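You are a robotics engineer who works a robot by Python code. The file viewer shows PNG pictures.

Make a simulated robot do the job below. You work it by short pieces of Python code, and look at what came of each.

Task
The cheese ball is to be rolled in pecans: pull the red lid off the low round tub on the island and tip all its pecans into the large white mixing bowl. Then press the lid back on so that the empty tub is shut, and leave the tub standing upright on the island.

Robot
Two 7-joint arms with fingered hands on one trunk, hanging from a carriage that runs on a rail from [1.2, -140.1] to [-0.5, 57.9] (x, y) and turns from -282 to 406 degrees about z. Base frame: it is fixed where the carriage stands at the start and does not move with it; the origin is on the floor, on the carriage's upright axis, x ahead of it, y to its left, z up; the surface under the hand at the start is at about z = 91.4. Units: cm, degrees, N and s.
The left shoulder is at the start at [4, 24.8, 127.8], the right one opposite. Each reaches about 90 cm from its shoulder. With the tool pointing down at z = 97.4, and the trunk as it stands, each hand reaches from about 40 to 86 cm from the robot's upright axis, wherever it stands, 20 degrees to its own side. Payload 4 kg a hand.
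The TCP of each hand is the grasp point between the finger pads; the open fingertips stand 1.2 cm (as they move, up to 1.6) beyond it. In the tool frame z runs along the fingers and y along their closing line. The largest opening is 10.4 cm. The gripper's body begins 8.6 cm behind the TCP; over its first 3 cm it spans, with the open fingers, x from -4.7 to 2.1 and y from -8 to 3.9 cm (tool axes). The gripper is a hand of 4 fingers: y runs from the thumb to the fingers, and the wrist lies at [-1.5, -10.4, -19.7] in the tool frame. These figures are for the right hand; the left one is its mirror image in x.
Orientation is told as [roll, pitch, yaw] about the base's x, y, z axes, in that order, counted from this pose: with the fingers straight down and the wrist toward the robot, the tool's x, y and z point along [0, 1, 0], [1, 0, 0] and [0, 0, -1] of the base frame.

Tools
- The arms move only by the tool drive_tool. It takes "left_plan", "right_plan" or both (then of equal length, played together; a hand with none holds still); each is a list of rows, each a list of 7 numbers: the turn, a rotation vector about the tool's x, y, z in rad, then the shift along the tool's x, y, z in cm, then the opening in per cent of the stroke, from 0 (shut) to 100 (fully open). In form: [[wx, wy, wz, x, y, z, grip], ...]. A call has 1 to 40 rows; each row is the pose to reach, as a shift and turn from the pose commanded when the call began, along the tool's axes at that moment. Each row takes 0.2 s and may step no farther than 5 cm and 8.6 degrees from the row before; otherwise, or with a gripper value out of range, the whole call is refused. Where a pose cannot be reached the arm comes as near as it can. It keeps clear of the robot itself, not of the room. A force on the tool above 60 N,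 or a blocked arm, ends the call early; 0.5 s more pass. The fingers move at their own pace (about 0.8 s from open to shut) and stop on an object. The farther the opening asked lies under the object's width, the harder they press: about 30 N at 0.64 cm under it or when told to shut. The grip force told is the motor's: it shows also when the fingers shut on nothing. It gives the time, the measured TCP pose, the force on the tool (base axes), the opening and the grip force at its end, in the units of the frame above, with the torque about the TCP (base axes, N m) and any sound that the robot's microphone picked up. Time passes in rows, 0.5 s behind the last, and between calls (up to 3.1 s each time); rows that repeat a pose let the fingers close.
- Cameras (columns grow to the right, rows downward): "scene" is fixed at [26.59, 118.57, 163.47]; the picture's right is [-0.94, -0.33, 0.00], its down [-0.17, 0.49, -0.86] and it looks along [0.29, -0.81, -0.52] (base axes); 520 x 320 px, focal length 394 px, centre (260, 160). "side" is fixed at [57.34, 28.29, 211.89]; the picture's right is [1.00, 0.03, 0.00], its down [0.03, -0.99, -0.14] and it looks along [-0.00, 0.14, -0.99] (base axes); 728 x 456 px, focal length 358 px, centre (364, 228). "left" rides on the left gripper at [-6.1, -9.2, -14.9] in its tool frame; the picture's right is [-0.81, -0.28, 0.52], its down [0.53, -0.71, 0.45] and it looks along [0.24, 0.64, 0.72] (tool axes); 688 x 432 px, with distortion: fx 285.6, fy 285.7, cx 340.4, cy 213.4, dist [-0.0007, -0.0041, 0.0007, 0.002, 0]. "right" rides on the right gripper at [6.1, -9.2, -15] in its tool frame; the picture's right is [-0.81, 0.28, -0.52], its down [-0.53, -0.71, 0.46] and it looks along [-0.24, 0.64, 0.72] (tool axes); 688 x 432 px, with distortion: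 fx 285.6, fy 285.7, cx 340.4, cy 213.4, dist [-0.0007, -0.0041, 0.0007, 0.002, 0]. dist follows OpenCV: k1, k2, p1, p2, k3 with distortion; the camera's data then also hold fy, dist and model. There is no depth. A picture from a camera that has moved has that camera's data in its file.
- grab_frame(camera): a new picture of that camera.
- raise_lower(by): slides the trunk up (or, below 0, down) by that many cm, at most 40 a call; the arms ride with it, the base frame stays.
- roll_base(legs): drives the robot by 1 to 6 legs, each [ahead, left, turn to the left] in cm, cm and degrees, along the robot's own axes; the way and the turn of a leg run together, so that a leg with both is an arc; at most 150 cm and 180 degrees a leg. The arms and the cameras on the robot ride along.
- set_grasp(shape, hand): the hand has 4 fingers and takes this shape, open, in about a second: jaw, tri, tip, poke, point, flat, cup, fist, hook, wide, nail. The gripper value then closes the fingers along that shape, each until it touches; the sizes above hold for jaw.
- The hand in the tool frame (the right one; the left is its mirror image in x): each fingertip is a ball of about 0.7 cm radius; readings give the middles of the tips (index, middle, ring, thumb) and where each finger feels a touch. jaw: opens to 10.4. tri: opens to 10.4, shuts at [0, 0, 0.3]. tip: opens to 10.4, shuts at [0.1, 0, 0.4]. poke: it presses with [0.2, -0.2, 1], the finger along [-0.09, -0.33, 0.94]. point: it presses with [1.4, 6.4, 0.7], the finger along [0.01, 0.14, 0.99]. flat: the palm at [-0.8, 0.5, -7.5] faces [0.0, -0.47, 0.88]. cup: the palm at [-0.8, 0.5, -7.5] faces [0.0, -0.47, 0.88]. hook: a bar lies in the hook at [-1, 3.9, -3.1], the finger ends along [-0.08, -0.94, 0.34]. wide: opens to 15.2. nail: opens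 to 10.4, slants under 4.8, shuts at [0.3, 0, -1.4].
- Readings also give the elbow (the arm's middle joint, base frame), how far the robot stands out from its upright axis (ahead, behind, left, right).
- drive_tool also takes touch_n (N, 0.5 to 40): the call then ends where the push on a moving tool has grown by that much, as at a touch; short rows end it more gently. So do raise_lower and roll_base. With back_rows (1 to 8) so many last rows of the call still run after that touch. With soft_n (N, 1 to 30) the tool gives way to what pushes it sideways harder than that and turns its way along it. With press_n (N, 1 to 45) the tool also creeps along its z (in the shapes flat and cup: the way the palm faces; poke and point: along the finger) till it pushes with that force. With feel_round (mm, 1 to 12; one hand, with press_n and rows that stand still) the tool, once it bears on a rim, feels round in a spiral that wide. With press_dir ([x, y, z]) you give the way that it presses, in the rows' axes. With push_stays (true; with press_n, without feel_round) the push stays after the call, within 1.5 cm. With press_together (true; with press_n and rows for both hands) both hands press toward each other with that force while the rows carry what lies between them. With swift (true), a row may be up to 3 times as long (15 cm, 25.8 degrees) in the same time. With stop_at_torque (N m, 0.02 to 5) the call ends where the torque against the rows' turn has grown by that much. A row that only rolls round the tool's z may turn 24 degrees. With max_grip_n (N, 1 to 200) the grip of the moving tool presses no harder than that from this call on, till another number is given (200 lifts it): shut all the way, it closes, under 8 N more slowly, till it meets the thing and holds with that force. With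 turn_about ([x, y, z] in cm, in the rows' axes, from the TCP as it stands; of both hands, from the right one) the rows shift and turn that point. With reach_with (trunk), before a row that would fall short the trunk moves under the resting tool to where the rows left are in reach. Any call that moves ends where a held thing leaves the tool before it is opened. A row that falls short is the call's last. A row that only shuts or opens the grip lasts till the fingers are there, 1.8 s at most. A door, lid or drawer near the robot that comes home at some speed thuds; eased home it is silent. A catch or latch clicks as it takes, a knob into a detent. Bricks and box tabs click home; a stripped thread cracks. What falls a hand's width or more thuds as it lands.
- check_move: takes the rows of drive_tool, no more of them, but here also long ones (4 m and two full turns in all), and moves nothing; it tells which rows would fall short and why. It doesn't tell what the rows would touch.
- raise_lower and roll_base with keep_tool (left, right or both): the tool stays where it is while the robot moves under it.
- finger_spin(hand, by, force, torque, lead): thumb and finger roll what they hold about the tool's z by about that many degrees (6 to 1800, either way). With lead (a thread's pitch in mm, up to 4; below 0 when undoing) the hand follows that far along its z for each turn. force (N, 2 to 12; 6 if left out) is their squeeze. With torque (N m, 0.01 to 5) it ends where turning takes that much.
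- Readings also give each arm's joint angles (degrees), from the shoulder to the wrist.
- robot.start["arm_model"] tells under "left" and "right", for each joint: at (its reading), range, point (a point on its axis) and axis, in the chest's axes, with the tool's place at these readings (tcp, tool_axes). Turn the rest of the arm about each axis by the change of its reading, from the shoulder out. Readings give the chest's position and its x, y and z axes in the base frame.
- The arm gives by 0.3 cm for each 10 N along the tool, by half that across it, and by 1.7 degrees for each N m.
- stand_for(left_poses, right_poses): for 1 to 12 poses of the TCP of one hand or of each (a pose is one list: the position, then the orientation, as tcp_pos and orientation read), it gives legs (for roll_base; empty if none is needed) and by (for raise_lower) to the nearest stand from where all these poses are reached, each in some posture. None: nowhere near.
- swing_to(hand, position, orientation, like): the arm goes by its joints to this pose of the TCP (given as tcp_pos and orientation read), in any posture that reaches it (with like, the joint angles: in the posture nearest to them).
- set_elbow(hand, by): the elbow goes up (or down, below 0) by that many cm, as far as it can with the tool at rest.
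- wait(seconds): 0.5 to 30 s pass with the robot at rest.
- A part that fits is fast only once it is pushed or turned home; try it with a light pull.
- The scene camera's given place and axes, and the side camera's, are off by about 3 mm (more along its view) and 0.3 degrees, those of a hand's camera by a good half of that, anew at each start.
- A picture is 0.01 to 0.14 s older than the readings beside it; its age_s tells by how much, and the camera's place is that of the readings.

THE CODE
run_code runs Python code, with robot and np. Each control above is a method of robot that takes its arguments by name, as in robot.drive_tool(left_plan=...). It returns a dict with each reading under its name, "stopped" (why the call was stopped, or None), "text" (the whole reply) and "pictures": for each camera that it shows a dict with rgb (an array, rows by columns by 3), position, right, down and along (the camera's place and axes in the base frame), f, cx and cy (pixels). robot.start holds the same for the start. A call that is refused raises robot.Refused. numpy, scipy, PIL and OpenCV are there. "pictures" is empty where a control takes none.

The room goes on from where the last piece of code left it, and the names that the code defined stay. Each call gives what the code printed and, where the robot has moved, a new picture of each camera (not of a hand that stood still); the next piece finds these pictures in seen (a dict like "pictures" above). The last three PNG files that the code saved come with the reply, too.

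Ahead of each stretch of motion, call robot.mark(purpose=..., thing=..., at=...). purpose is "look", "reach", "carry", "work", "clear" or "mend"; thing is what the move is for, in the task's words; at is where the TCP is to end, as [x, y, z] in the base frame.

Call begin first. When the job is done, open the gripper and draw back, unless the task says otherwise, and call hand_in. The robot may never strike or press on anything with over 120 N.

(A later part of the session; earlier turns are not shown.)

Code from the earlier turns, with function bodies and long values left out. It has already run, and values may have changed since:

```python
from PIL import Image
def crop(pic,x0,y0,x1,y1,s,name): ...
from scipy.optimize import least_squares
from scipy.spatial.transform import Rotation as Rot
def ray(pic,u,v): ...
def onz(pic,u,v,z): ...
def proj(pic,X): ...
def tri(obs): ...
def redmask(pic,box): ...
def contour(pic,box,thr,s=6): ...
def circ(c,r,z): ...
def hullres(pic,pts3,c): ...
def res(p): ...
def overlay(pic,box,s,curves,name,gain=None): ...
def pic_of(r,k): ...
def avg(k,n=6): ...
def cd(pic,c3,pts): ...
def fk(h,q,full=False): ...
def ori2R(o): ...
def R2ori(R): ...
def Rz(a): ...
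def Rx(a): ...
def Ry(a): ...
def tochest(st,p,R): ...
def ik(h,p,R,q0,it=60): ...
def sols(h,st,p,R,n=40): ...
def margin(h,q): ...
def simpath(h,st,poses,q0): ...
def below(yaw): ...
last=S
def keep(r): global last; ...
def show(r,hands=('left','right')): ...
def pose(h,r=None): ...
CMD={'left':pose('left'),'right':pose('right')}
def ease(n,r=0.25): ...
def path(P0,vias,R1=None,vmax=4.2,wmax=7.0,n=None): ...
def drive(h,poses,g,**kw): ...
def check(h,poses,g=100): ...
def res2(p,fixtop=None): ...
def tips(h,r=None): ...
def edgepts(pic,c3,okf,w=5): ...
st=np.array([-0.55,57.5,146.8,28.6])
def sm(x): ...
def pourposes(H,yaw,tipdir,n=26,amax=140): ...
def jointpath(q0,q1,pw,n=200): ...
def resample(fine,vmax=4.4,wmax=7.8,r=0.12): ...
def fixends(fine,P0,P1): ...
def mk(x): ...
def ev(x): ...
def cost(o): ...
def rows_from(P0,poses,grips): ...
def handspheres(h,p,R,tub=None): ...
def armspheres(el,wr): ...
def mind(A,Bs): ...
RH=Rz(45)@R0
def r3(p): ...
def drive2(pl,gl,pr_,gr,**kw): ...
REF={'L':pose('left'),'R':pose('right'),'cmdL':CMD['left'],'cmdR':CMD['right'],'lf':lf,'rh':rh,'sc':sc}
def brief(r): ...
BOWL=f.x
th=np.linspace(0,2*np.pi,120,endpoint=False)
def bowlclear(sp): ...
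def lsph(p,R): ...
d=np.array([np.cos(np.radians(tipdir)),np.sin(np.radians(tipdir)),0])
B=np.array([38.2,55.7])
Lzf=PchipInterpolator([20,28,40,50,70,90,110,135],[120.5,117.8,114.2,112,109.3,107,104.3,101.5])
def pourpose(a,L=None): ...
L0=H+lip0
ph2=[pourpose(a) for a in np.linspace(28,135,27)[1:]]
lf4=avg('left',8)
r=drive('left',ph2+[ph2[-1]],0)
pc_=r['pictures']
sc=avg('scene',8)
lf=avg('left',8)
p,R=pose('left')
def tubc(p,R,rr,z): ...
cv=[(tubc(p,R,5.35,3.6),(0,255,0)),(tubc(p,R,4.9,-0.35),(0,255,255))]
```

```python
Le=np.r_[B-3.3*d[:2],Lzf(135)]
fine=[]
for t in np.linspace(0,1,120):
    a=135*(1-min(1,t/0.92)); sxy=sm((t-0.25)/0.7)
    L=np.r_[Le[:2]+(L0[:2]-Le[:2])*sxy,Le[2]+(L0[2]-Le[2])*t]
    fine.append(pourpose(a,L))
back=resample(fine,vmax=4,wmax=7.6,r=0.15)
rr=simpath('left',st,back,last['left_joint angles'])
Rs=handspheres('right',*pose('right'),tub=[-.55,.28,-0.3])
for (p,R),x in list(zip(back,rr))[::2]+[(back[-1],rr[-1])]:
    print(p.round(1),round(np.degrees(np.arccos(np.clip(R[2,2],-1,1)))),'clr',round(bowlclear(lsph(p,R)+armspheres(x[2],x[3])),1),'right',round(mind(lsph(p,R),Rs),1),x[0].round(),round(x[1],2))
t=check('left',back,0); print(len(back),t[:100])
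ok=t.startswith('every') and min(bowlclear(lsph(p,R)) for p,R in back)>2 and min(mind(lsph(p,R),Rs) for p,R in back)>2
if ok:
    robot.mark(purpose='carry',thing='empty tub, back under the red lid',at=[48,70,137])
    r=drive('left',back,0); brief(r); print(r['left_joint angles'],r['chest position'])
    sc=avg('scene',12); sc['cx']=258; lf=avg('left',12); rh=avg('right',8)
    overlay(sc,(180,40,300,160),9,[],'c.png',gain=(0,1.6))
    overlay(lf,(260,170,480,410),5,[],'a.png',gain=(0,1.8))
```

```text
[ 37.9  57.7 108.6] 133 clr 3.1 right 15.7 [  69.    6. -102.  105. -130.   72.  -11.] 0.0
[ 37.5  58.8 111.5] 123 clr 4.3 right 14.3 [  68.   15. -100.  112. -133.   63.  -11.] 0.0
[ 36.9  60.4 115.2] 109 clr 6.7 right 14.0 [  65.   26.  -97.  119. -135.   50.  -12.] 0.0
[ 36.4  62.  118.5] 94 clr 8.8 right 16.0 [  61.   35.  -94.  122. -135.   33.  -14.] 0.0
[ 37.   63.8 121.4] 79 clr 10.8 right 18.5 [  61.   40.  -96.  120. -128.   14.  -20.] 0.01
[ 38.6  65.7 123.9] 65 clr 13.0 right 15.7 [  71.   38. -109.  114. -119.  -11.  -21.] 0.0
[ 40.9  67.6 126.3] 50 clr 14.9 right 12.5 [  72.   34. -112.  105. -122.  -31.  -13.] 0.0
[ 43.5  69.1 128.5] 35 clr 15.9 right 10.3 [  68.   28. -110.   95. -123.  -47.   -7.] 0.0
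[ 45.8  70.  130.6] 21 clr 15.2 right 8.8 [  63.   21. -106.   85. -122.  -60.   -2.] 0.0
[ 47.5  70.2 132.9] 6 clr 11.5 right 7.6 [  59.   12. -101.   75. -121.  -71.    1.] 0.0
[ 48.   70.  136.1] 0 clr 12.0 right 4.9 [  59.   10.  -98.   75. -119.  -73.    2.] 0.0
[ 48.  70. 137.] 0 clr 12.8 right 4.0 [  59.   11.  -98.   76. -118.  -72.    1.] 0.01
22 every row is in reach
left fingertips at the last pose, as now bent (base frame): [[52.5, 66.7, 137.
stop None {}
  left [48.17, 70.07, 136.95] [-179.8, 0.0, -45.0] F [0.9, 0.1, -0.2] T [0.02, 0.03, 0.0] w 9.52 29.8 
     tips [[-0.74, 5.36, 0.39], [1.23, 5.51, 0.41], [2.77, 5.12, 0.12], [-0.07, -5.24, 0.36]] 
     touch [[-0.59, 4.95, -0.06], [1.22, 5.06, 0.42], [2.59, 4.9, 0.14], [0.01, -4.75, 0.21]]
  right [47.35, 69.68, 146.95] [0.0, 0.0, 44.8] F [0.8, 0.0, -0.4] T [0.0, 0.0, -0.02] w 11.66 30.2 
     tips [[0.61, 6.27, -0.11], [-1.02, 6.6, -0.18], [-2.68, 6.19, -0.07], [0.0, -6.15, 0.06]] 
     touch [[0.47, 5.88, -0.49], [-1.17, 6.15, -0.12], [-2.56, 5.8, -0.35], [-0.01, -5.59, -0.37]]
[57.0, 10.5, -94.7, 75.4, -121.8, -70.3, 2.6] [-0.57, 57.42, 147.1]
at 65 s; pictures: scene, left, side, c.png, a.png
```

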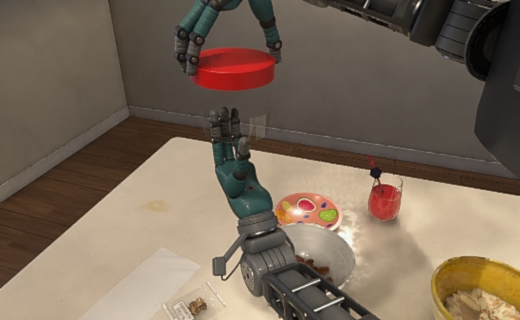

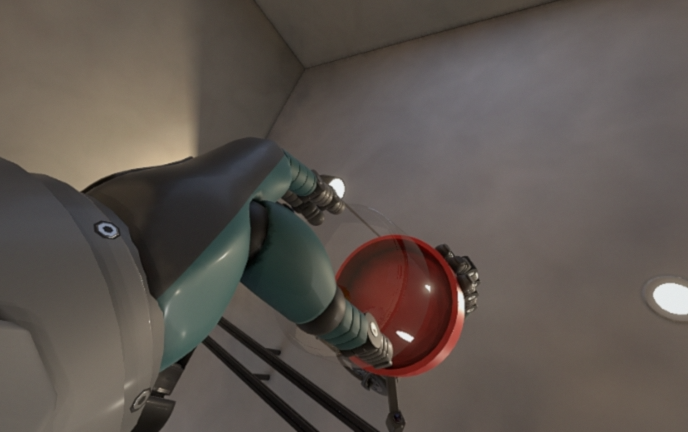

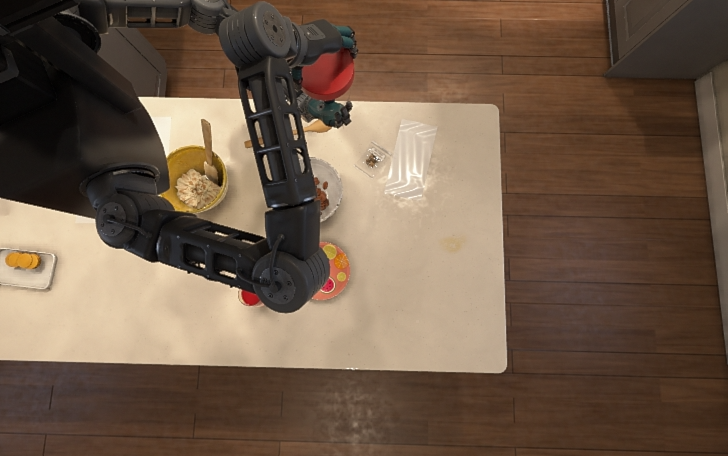

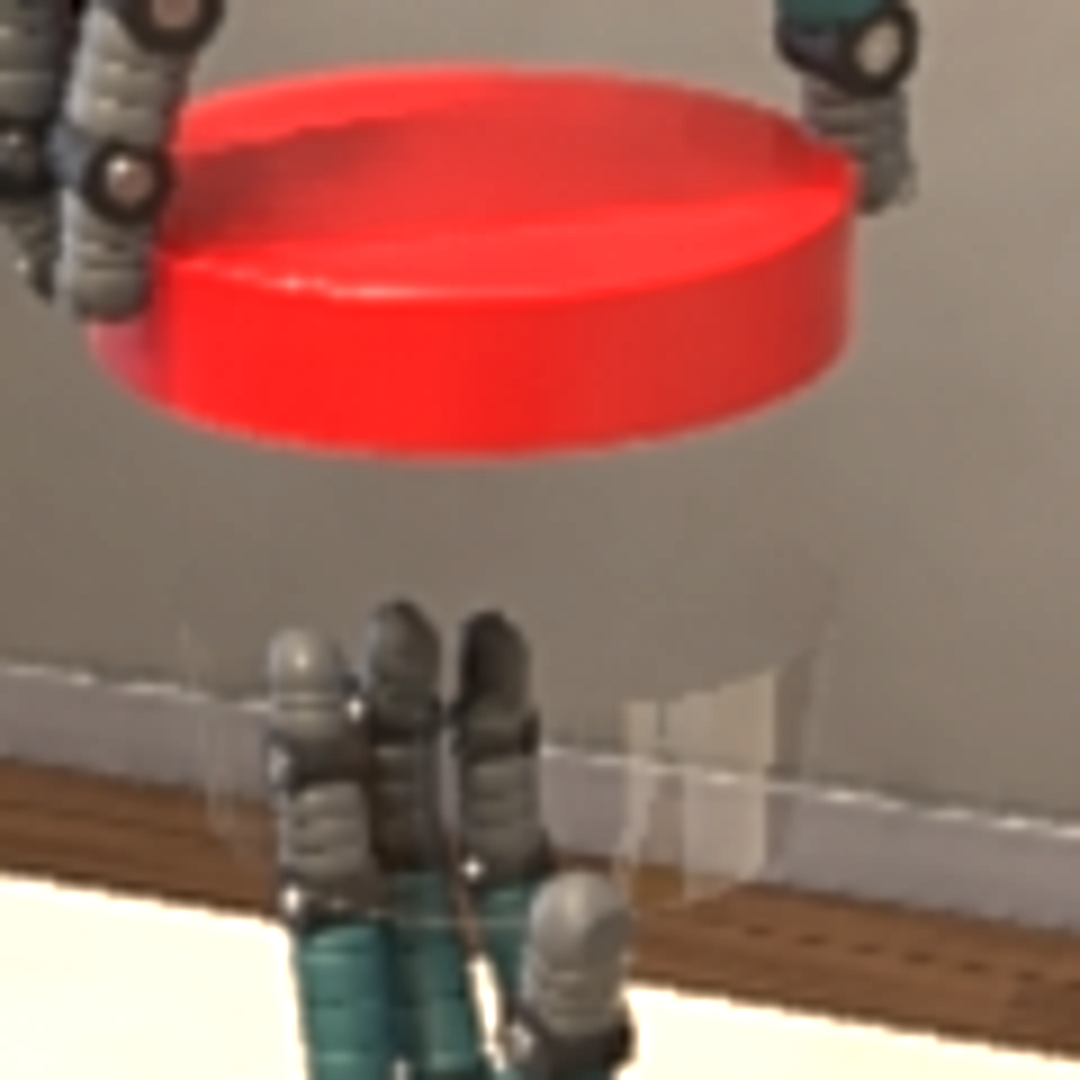

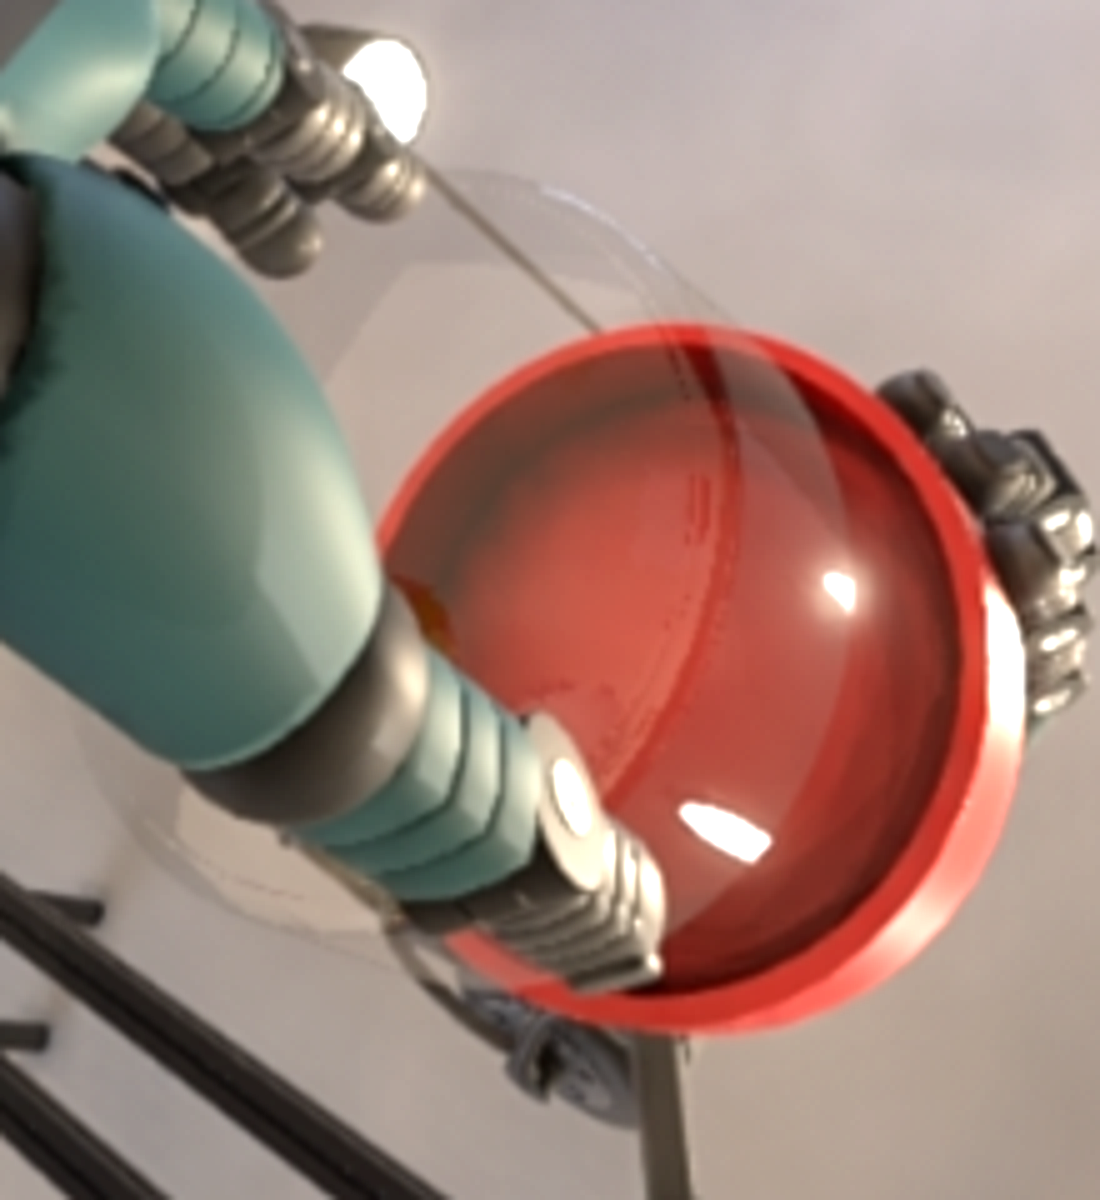

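```python
th=np.linspace(0,2*np.pi,300,endpoint=False)
cvt=lambda L:[(260+x/5,170+y/5) for x,y in L]
lidE=cvt([(380,535),(430,450),(500,380),(600,332),(700,322),(800,352),(880,420),(950,520),(985,620),(988,720),(965,820),(910,915),(830,985),(740,1020),(650,1028),(550,1005),(450,945)])
rimE=cvt([(790,405),(835,490),(855,590),(850,690),(815,780),(750,865),(680,918)])
basE=cvt([(480,172),(570,200),(650,265),(705,360),(738,470),(738,570),(705,680),(655,760),(610,810),(330,932),(220,895),(150,825)])
def circ3(c,r_,tx=0,ty=0):
    Q=Rot.from_rotvec([tx,ty,0]).as_matrix(); return np.array(c)+np.c_[r_*np.cos(th),r_*np.sin(th),0*th]@Q.T
f=least_squares(lambda p:cd(lf,circ3(p[:3],5.78),lidE),[47.9,69.5,145.1],diff_step=1e-4); print('lid edge',f.x,np.std(f.fun)); lidc=f.x
f=least_squares(lambda p:cd(lf,circ3(p[:3],5.78,p[3]-1,p[4]-1),lidE),[47.9,69.5,145.1,1,1],diff_step=1e-4); print('lid edge tilt',f.x[:3],np.degrees(f.x[3:]-1),np.std(f.fun))
for zb in (136.6,136.85):
    f=least_squares(lambda p:cd(lf,circ3([p[0],p[1],zb],p[2]),basE),[47.9,69.5,4.9],diff_step=1e-4); print('base',zb,f.x,np.std(f.fun))
f=least_squares(lambda p:cd(lf,circ3(p[:3],4.9,p[3]-1,p[4]-1),basE),[47.9,69.5,136.8,1,1],diff_step=1e-4); print('base tilt',f.x[:3],np.degrees(f.x[3:]-1),np.std(f.fun))
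# scene: silhouettes of the wall and the rim's near edge
cs=lambda L:[(180+x/9,40+y/9) for x,y in L]
sil=cs([(183,630),(200,720),(215,820),(832,600),(818,690),(803,780)]); rimS=cs([(630,702),(700,692),(772,668)]); basS=cs([(420,920),(500,922),(690,900),(760,868)])
def rt(p):
    Q=Rot.from_rotvec([p[3]-1,p[4]-1,0]).as_matrix(); cb=p[:3]; ct=cb+Q@[0,0,p[6]]
    b=circ3(cb,4.9,p[3]-1,p[4]-1); t=circ3(ct,p[5],p[3]-1,p[4]-1)
    return np.r_[cd(lf,b,basE),cd(lf,t,rimE),hullres(sc,np.r_[b,t],sil),cd(sc,t,rimS),cd(sc,b,basS),(p[6]-4.0)*3]
f=least_squares(rt,[47.9,69.5,136.8,1,1,5.35,4.0],diff_step=1e-4); p=f.x; print('tub',p[:3],np.degrees(p[3:5]-1),p[5:],np.std(f.fun))
Q=Rot.from_rotvec([p[3]-1,p[4]-1,0]).as_matrix(); rimc=p[:3]+Q@[0,0,p[6]]; print('rim centre',rimc)
cL=contour(sc,(185,42,282,98),0.42,s=5); cL=cL[(cL[:,0]>200)&~((cL[:,0]>268)&(cL[:,1]<66))]
def rl(p):
    Q=Rot.from_rotvec([p[3]-1,p[4]-1,0]).as_matrix(); b=circ3(p[:3],5.78,p[3]-1,p[4]-1); t=circ3(p[:3]+Q@[0,0,p[5]],5.78,p[3]-1,p[4]-1)
    return np.r_[cd(lf,b,lidE),hullres(sc,np.r_[b,t],cL[::40])]
g=least_squares(rl,[47.9,69.5,145.1,1,1,2.4],diff_step=1e-4); print('lid',g.x[:3],np.degrees(g.x[3:5]-1),g.x[5],np.std(g.fun))
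th=np.linspace(0,2*np.pi,100,endpoint=False)
cv=[(circ3(p[:3],4.9,p[3]-1,p[4]-1),(0,255,255)),(circ3(rimc,p[5],p[3]-1,p[4]-1),(0,255,0)),(circ3(g.x[:3],5.78,g.x[3]-1,g.x[4]-1),(255,255,0))]
overlay(sc,(180,40,300,160),9,cv,'c.png',gain=(40,2.6))
overlay(lf,(260,170,480,410),5,cv,'a.png',gain=(0,1.8))
```

```text
lid edge [ 47.97  69.42 144.94] 1.0804981817883674
lid edge tilt [ 47.94  69.33 145.21] [1.47 4.45] 0.6552349656782946
base 136.6 [47.65 69.76  4.72] 1.1543449899197273
base 136.85 [47.68 69.57  4.8 ] 1.1543542450194644
base tilt [ 47.7   69.22 137.11] [4.64 2.94] 0.7135369099405694
tub [ 47.72  69.33 136.96] [ 3.22 -1.63] [5.29 3.7 ] 1.1571189227785812
rim centre [ 47.61  69.12 140.65]
lid [ 47.97  69.39 145.  ] [1.14 0.67] 2.440198002662582 0.6874421841466434
at 65 s; pictures: c.png, a.png
```

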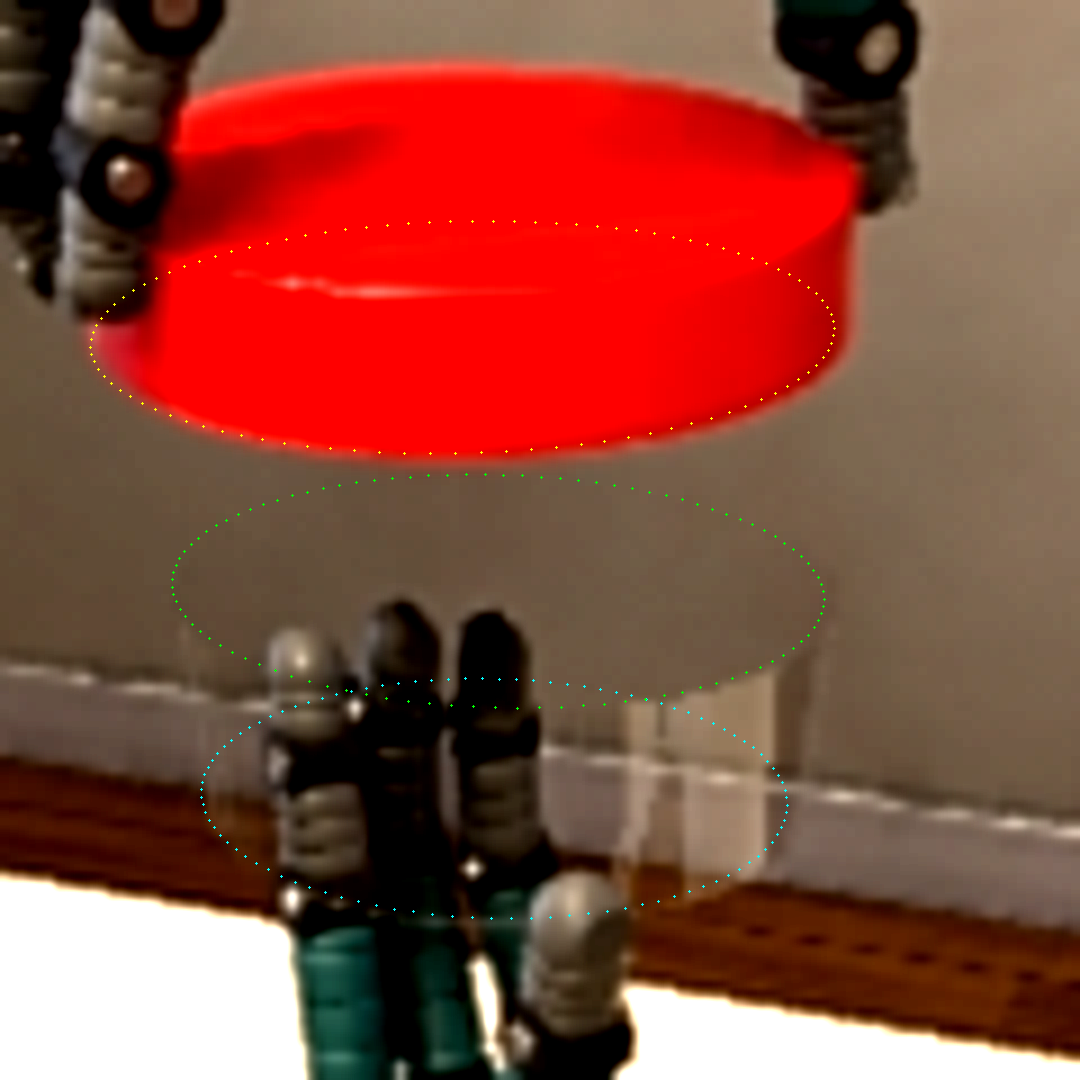

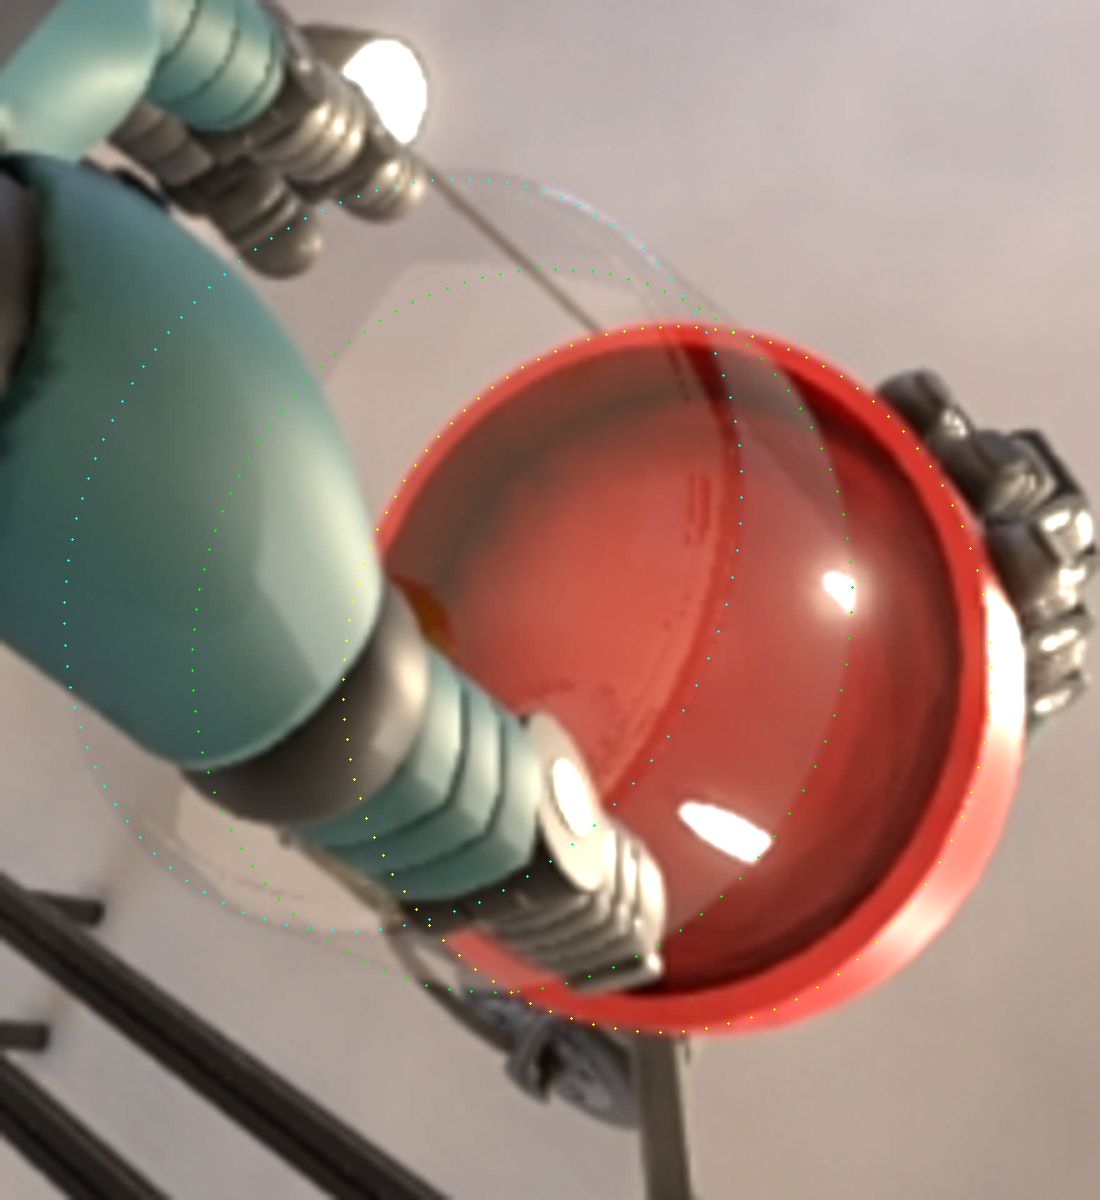

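```python
robot.mark(purpose='work',thing='red lid: press it back on the tub',at=[47.05,69.4,140.2])
p0=CMD['right'][0]; sh=np.array([-0.28,-0.28,0])
zs=[0.5,1.0,1.5,2.0,2.5,3.0,3.4,3.7,4.0,4.3,4.6,4.9,5.2,5.5,5.8,6.1,6.4,6.7,7.0]
ps=[(p0+sh*min(1,z/2.0)-[0,0,z],RH) for z in zs]
r=drive('right',ps,0,touch_n=4); brief(r)
sc=avg('scene',3); sc['cx']=258; lf=avg('left',3)
overlay(sc,(180,60,300,170),9,[],'c.png',gain=(0,1.8))
overlay(lf,(260,170,480,410),5,[],'a.png',gain=(0,1.8))
```

```text
stop stopped in row 19 (right hand): the force on the tool changed by as much as was asked; the commanded pose now lies on the row's line, as far along as the tool got {}
  left [48.03, 70.06, 136.95] [-179.8, 0.0, -45.0] F [-0.5, -0.4, -1.5] T [-0.01, -0.03, 0.0] w 9.5 29.9 
     tips [[-0.73, 5.32, 0.42], [1.09, 5.49, 0.44], [2.77, 5.12, 0.12], [0.01, -5.2, 0.38]] 
     touch [[-0.54, 4.79, -0.29], [1.1, 5.08, 0.48], [2.53, 4.88, 0.25], [0.01, -4.64, 0.2]]
  right [46.77, 69.24, 140.28] [0.0, -0.1, 44.8] F [0.1, -0.1, 1.0] T [0.07, -0.04, 0.01] w 11.66 29.8 
     tips [[0.61, 6.27, -0.11], [-1.02, 6.6, -0.18], [-2.68, 6.19, -0.07], [0.0, -6.15, 0.06]] 
     touch [[0.49, 5.86, -0.55], [-1.07, 6.09, -0.17], [-2.66, 5.81, -0.32], [-0.05, -5.69, -0.43]]
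at 70 s; pictures: scene, right, side, c.png, a.png
```

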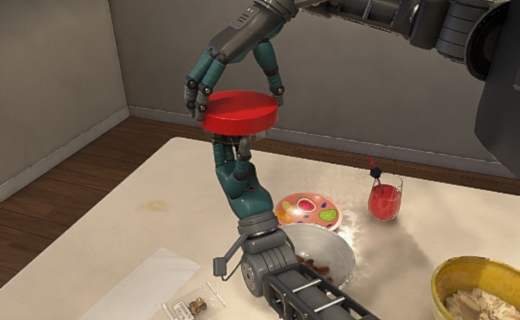

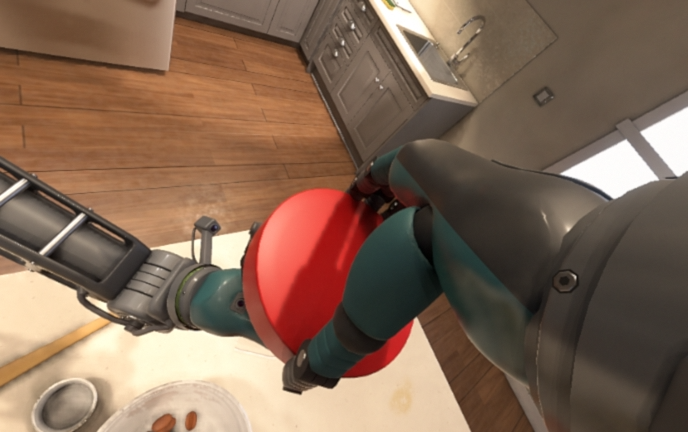

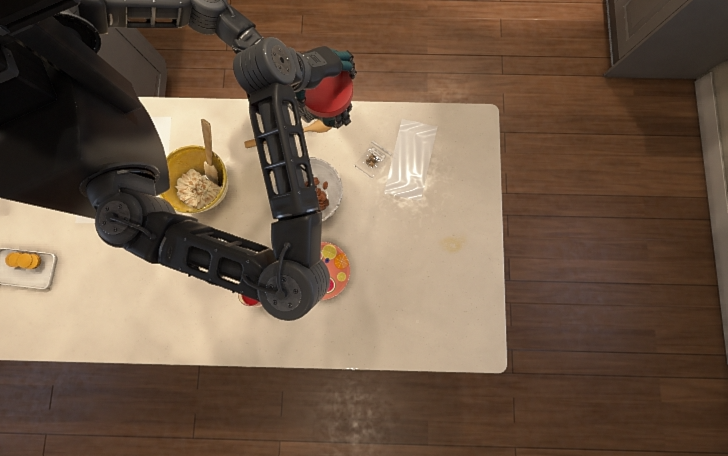

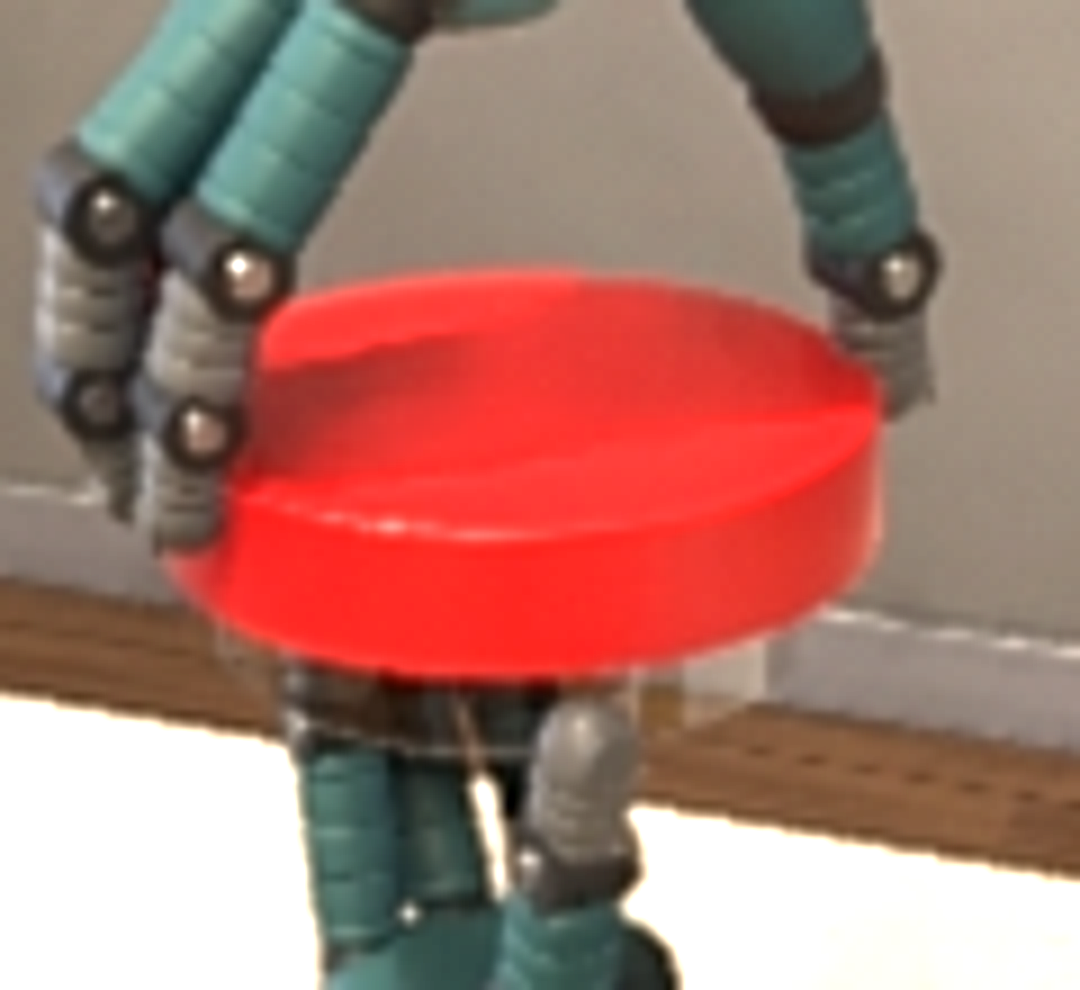

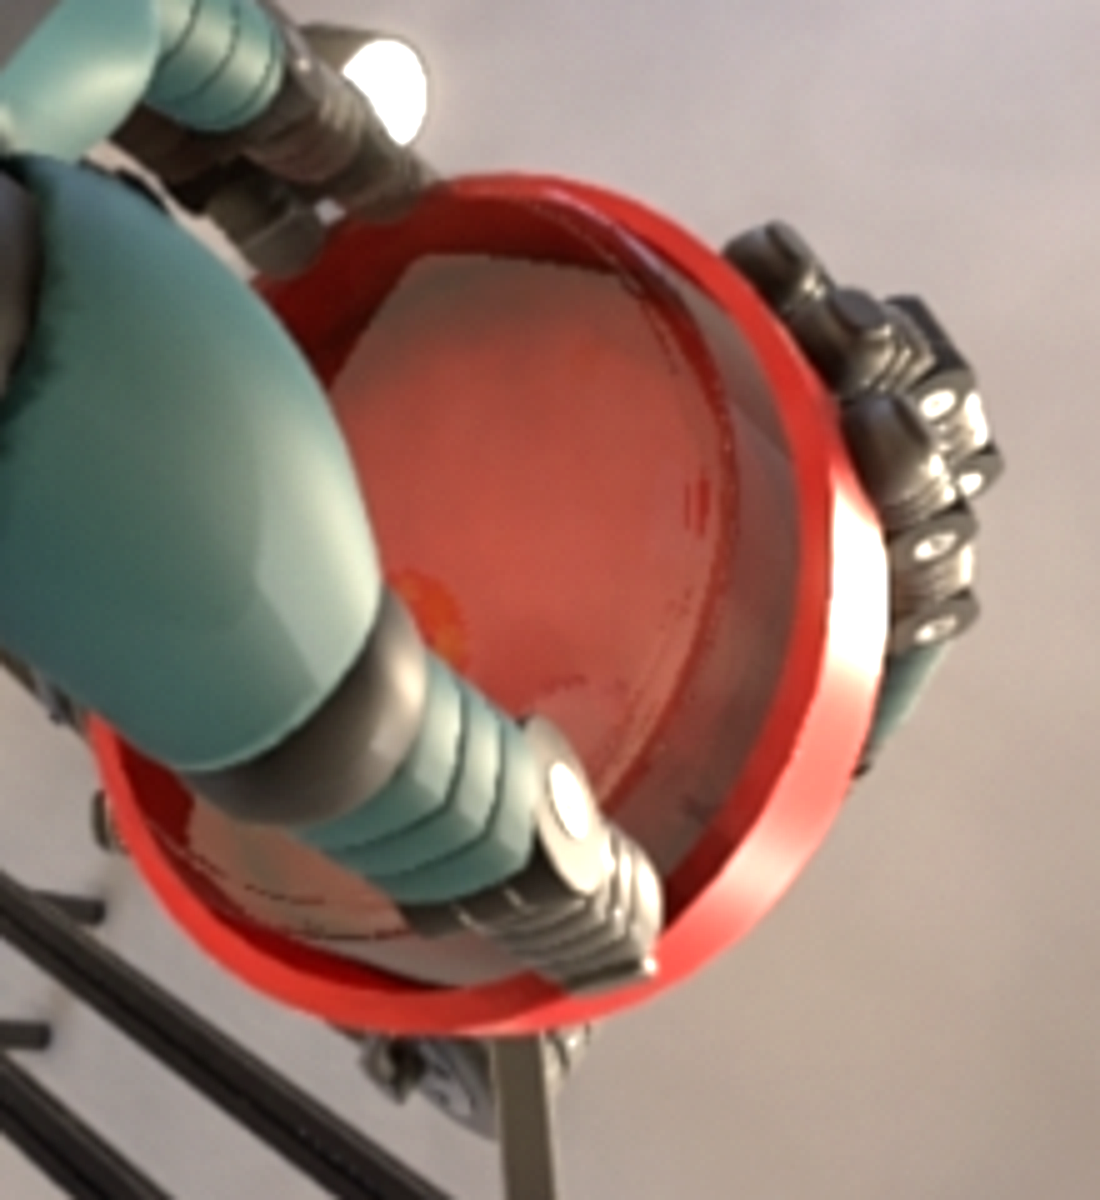

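```python
r=drive('right',[CMD['right']]*8,0,press_n=15); brief(r); print(r['text'][:300])
CMD['right']=pose('right')
```

```text
stop None {}
  left [48.18, 70.08, 136.44] [-179.7, 0.1, -44.9] F [0.33, 0.19, -9.37] T [0.02, -0.05, 0.07] w 9.44 29.8 
     tips [[-0.73, 5.32, 0.42], [1.09, 5.49, 0.44], [2.77, 5.12, 0.12], [-0.08, -5.23, 0.37]] 
     touch [[-0.6, 4.85, -0.22], [1.16, 5.08, 0.35], [2.6, 4.83, 0.24], [-0.1, -4.79, 0.16]]
  right [46.88, 69.34, 139.55] [0.0, -0.6, 44.8] F [-0.5, -0.1, 9.07] T [0.06, -0.12, -0.08] w 11.66 30.2 
     tips [[0.61, 6.27, -0.11], [-1.02, 6.6, -0.18], [-2.84, 6.13, -0.1], [0.0, -6.15, 0.06]] 
     touch [[0.46, 5.93, -0.57], [-1.09, 6.12, -0.13], [-2.56, 5.8, -0.4], [-0.04, -5.72, -0.53]]
time_s: 71.5
left_tcp_pos: [48.18, 70.08, 136.44]
left_orientation: [-179.7, 0.1, -44.9]
left_wrist_force: [0.8, 1.5, -14.8]
left_mean force: [0.33, 0.19, -9.37]
left_wrist_torque: [0.02, -0.05, 0.07]
left_width: 9.44
left_gripper_force: 29.8
left_shape: wide
left_fingertips: [[-0.73, 5.32, 0.42], [
at 72 s; pictures: scene, right, left, side
```

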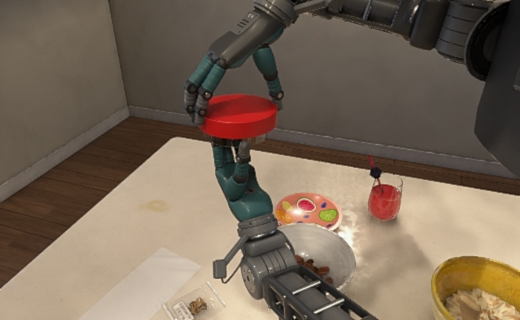

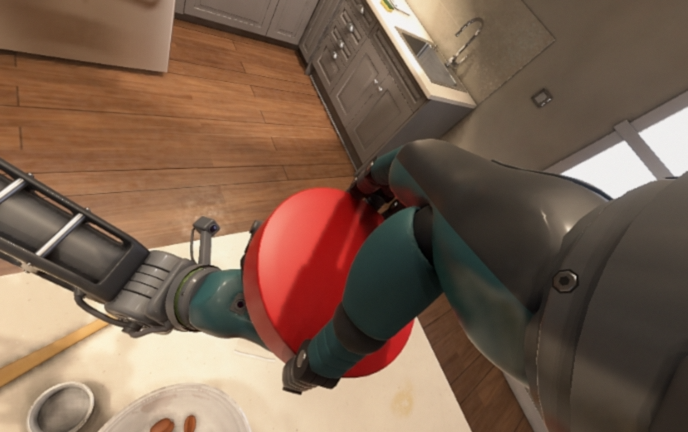

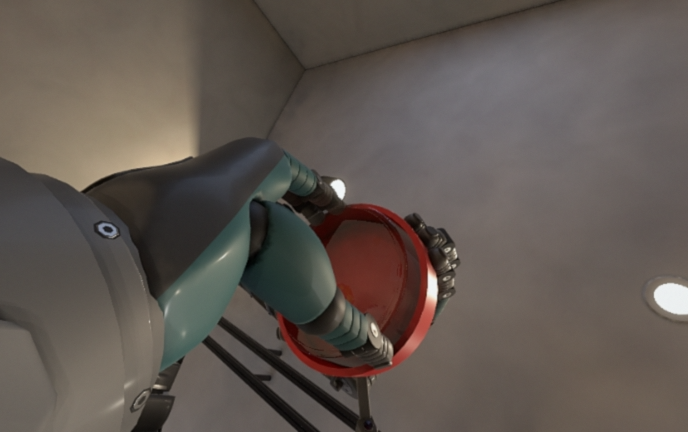

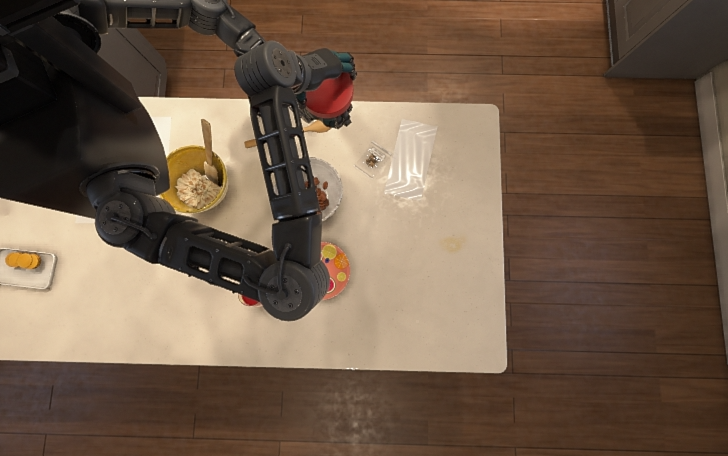

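```python
print(r['text'])
lf=avg('left',4); sc=avg('scene',4); sc['cx']=258
a=overlay(REF['lf'],(265,190,455,390),4,[],'a.png',gain=(0,1.9)); b=overlay(lf,(265,190,455,390),4,[],'a.png',gain=(0,1.9))
Image.fromarray(np.hstack([a,b])).save('a.png')
a=overlay(REF['sc'],(185,85,290,160),7,[],'c.png',gain=(10,2.2)); b=overlay(sc,(185,85,290,160),7,[],'c.png',gain=(10,2.2))
Image.fromarray(np.hstack([a,b])).save('c.png')
```

```text
time_s: 71.5
left_tcp_pos: [48.18, 70.08, 136.44]
left_orientation: [-179.7, 0.1, -44.9]
left_wrist_force: [0.8, 1.5, -14.8]
left_mean force: [0.33, 0.19, -9.37]
left_wrist_torque: [0.02, -0.05, 0.07]
left_width: 9.44
left_gripper_force: 29.8
left_shape: wide
left_fingertips: [[-0.73, 5.32, 0.42], [1.09, 5.49, 0.44], [2.77, 5.12, 0.12], [-0.08, -5.23, 0.37]]
left_touch: [[-0.6, 4.85, -0.22], [1.16, 5.08, 0.35], [2.6, 4.83, 0.24], [-0.1, -4.79, 0.16]]
left_joint angles: [56.7, 10.2, -95.0, 74.6, -122.1, -70.8, 2.7]
left_elbow: [13.61, 96.7, 129.16]
right_tcp_pos: [46.88, 69.34, 139.55]
right_orientation: [0.0, -0.6, 44.8]
right_wrist_force: [-0.9, -0.8, 13.4]
right_mean force: [-0.5, -0.1, 9.07]
right_wrist_torque: [0.06, -0.12, -0.08]
right_width: 11.66
right_gripper_force: 30.2
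right_shape: wide
right_fingertips: [[0.61, 6.27, -0.11], [-1.02, 6.6, -0.18], [-2.84, 6.13, -0.1], [0.0, -6.15, 0.06]]
right_touch: [[0.46, 5.93, -0.57], [-1.09, 6.12, -0.13], [-2.56, 5.8, -0.4], [-0.04, -5.72, -0.53]]
right_joint angles: [96.8, 52.9, -76.0, 125.6, -106.7, 82.7, -122.9]
right_elbow: [45.47, 27.03, 150.43]
right joints allow a turn about the tool's z of: [320.0, -30.0]
trunk travel left (down, up): [-59.2, 17.1]
robot x, y, heading: [-0.59, 57.69, 28.4]
stands out: [55.6, 9.4, 34.5, 56.0]
chest position: [-0.57, 57.42, 147.1]
chest axes: [[0.8778, 0.479, 0.0], [-0.479, 0.8778, 0.0], [0.0, 0.0, 1.0]]
at 72 s; pictures: a.png, c.png
```

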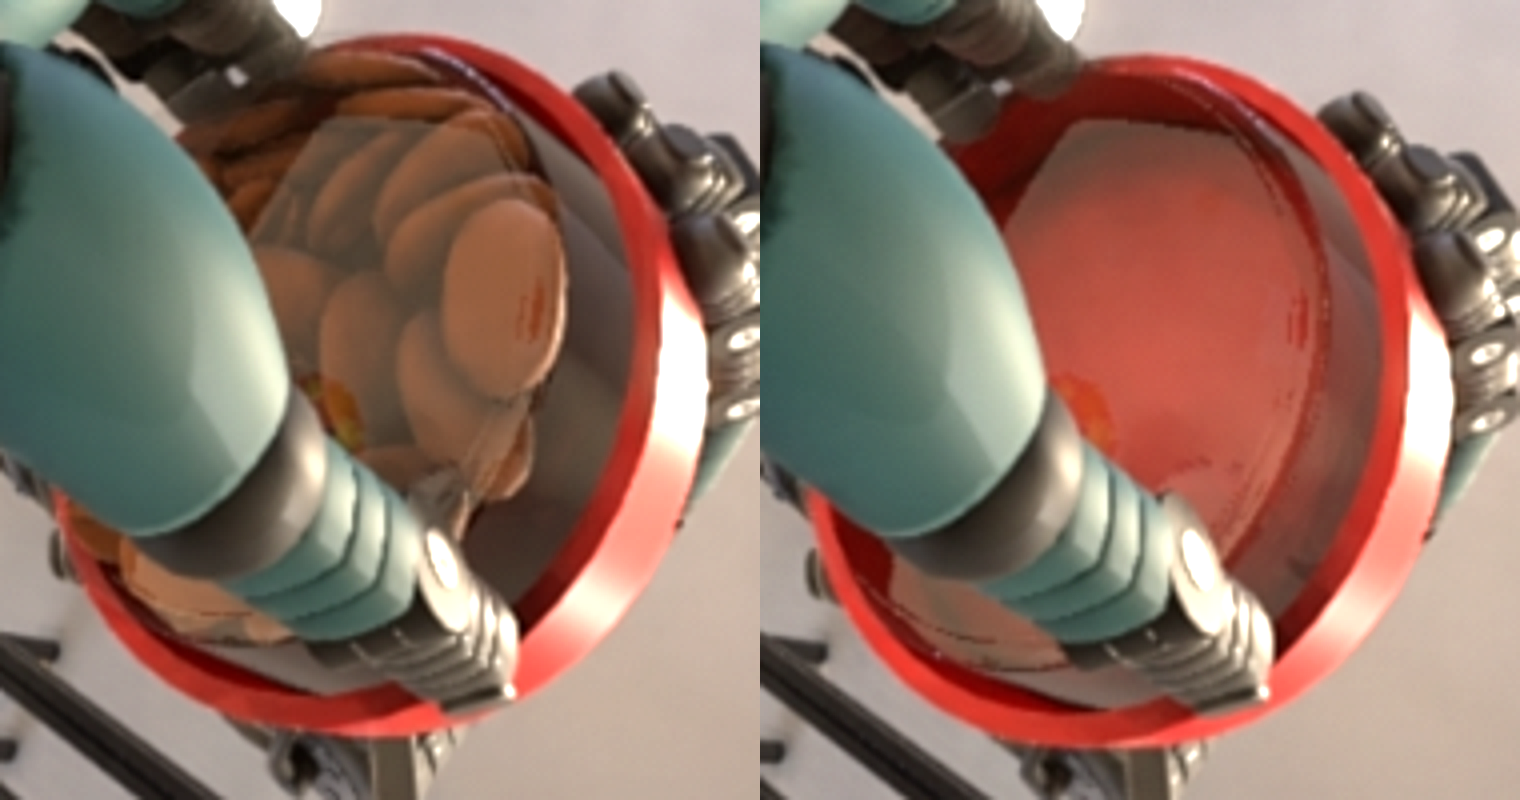

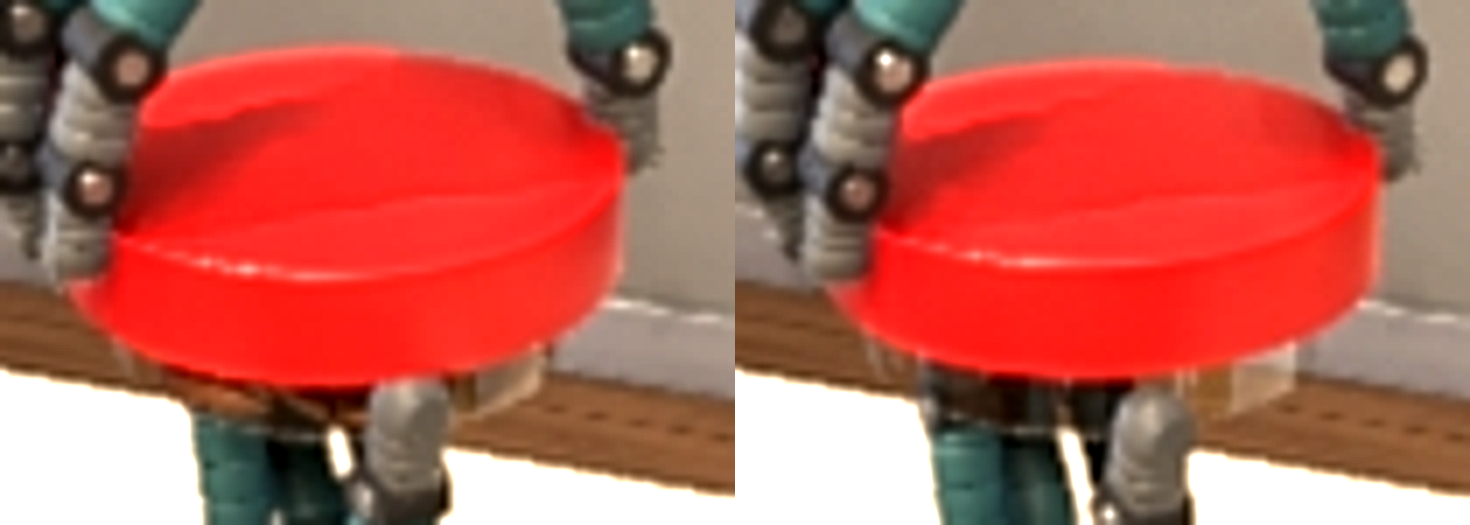

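```python
p0,Q0=CMD['right']
ps=[(p0+np.array([0.17,0.13,0])*s,Q0) for s in (0.5,1,1,1,1,1,1,1,1,1)]
r=drive('right',ps,0,press_n=22); brief(r); print(r['left_wrist_force'],r['right_wrist_force'])
CMD['right']=pose('right')
lf=avg('left',4); sc=avg('scene',4); sc['cx']=258
a=overlay(REF['lf'],(265,190,455,390),4,[],'a.png',gain=(0,1.9)); b=overlay(lf,(265,190,455,390),4,[],'a.png',gain=(0,1.9))
Image.fromarray(np.hstack([a,b])).save('a.png')
a=overlay(REF['sc'],(185,85,290,160),7,[],'c.png',gain=(10,2.2)); b=overlay(sc,(185,85,290,160),7,[],'c.png',gain=(10,2.2))
Image.fromarray(np.hstack([a,b])).save('c.png')
```

```text
stop None {'heard': 'snap'}
  left [48.24, 70.07, 136.26] [-179.8, 0.2, -44.8] F [2.66, 2.4, -19.12] T [-0.02, -0.01, -0.02] w 9.38 30.3 
     tips [[-0.79, 5.33, 0.32], [1.25, 5.52, 0.31], [2.8, 5.22, -0.04], [-0.3, -5.25, 0.34]] 
     touch [[-0.57, 4.91, -0.32], [1.21, 5.05, 0.43], [2.64, 4.78, 0.12], [-0.27, -4.64, -0.03]]
  right [46.98, 69.37, 139.09] [0.0, -0.8, 44.9] F [-2.92, -2.05, 18.85] T [0.05, -0.12, 0.01] w 11.76 30.2 
     tips [[0.61, 6.61, -0.23], [-1.24, 6.84, -0.23], [-2.77, 6.25, -0.2], [0.31, -5.78, 0.06]] 
     touch [[0.63, 6.07, -0.82], [-1.18, 6.36, -0.17], [-2.68, 5.9, -0.67], [0.23, -5.32, -0.62]]
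[3.4, 2.5, -20.2] [-3.4, -3.1, 19.8]
at 74 s; pictures: scene, right, side, a.png, c.png
```

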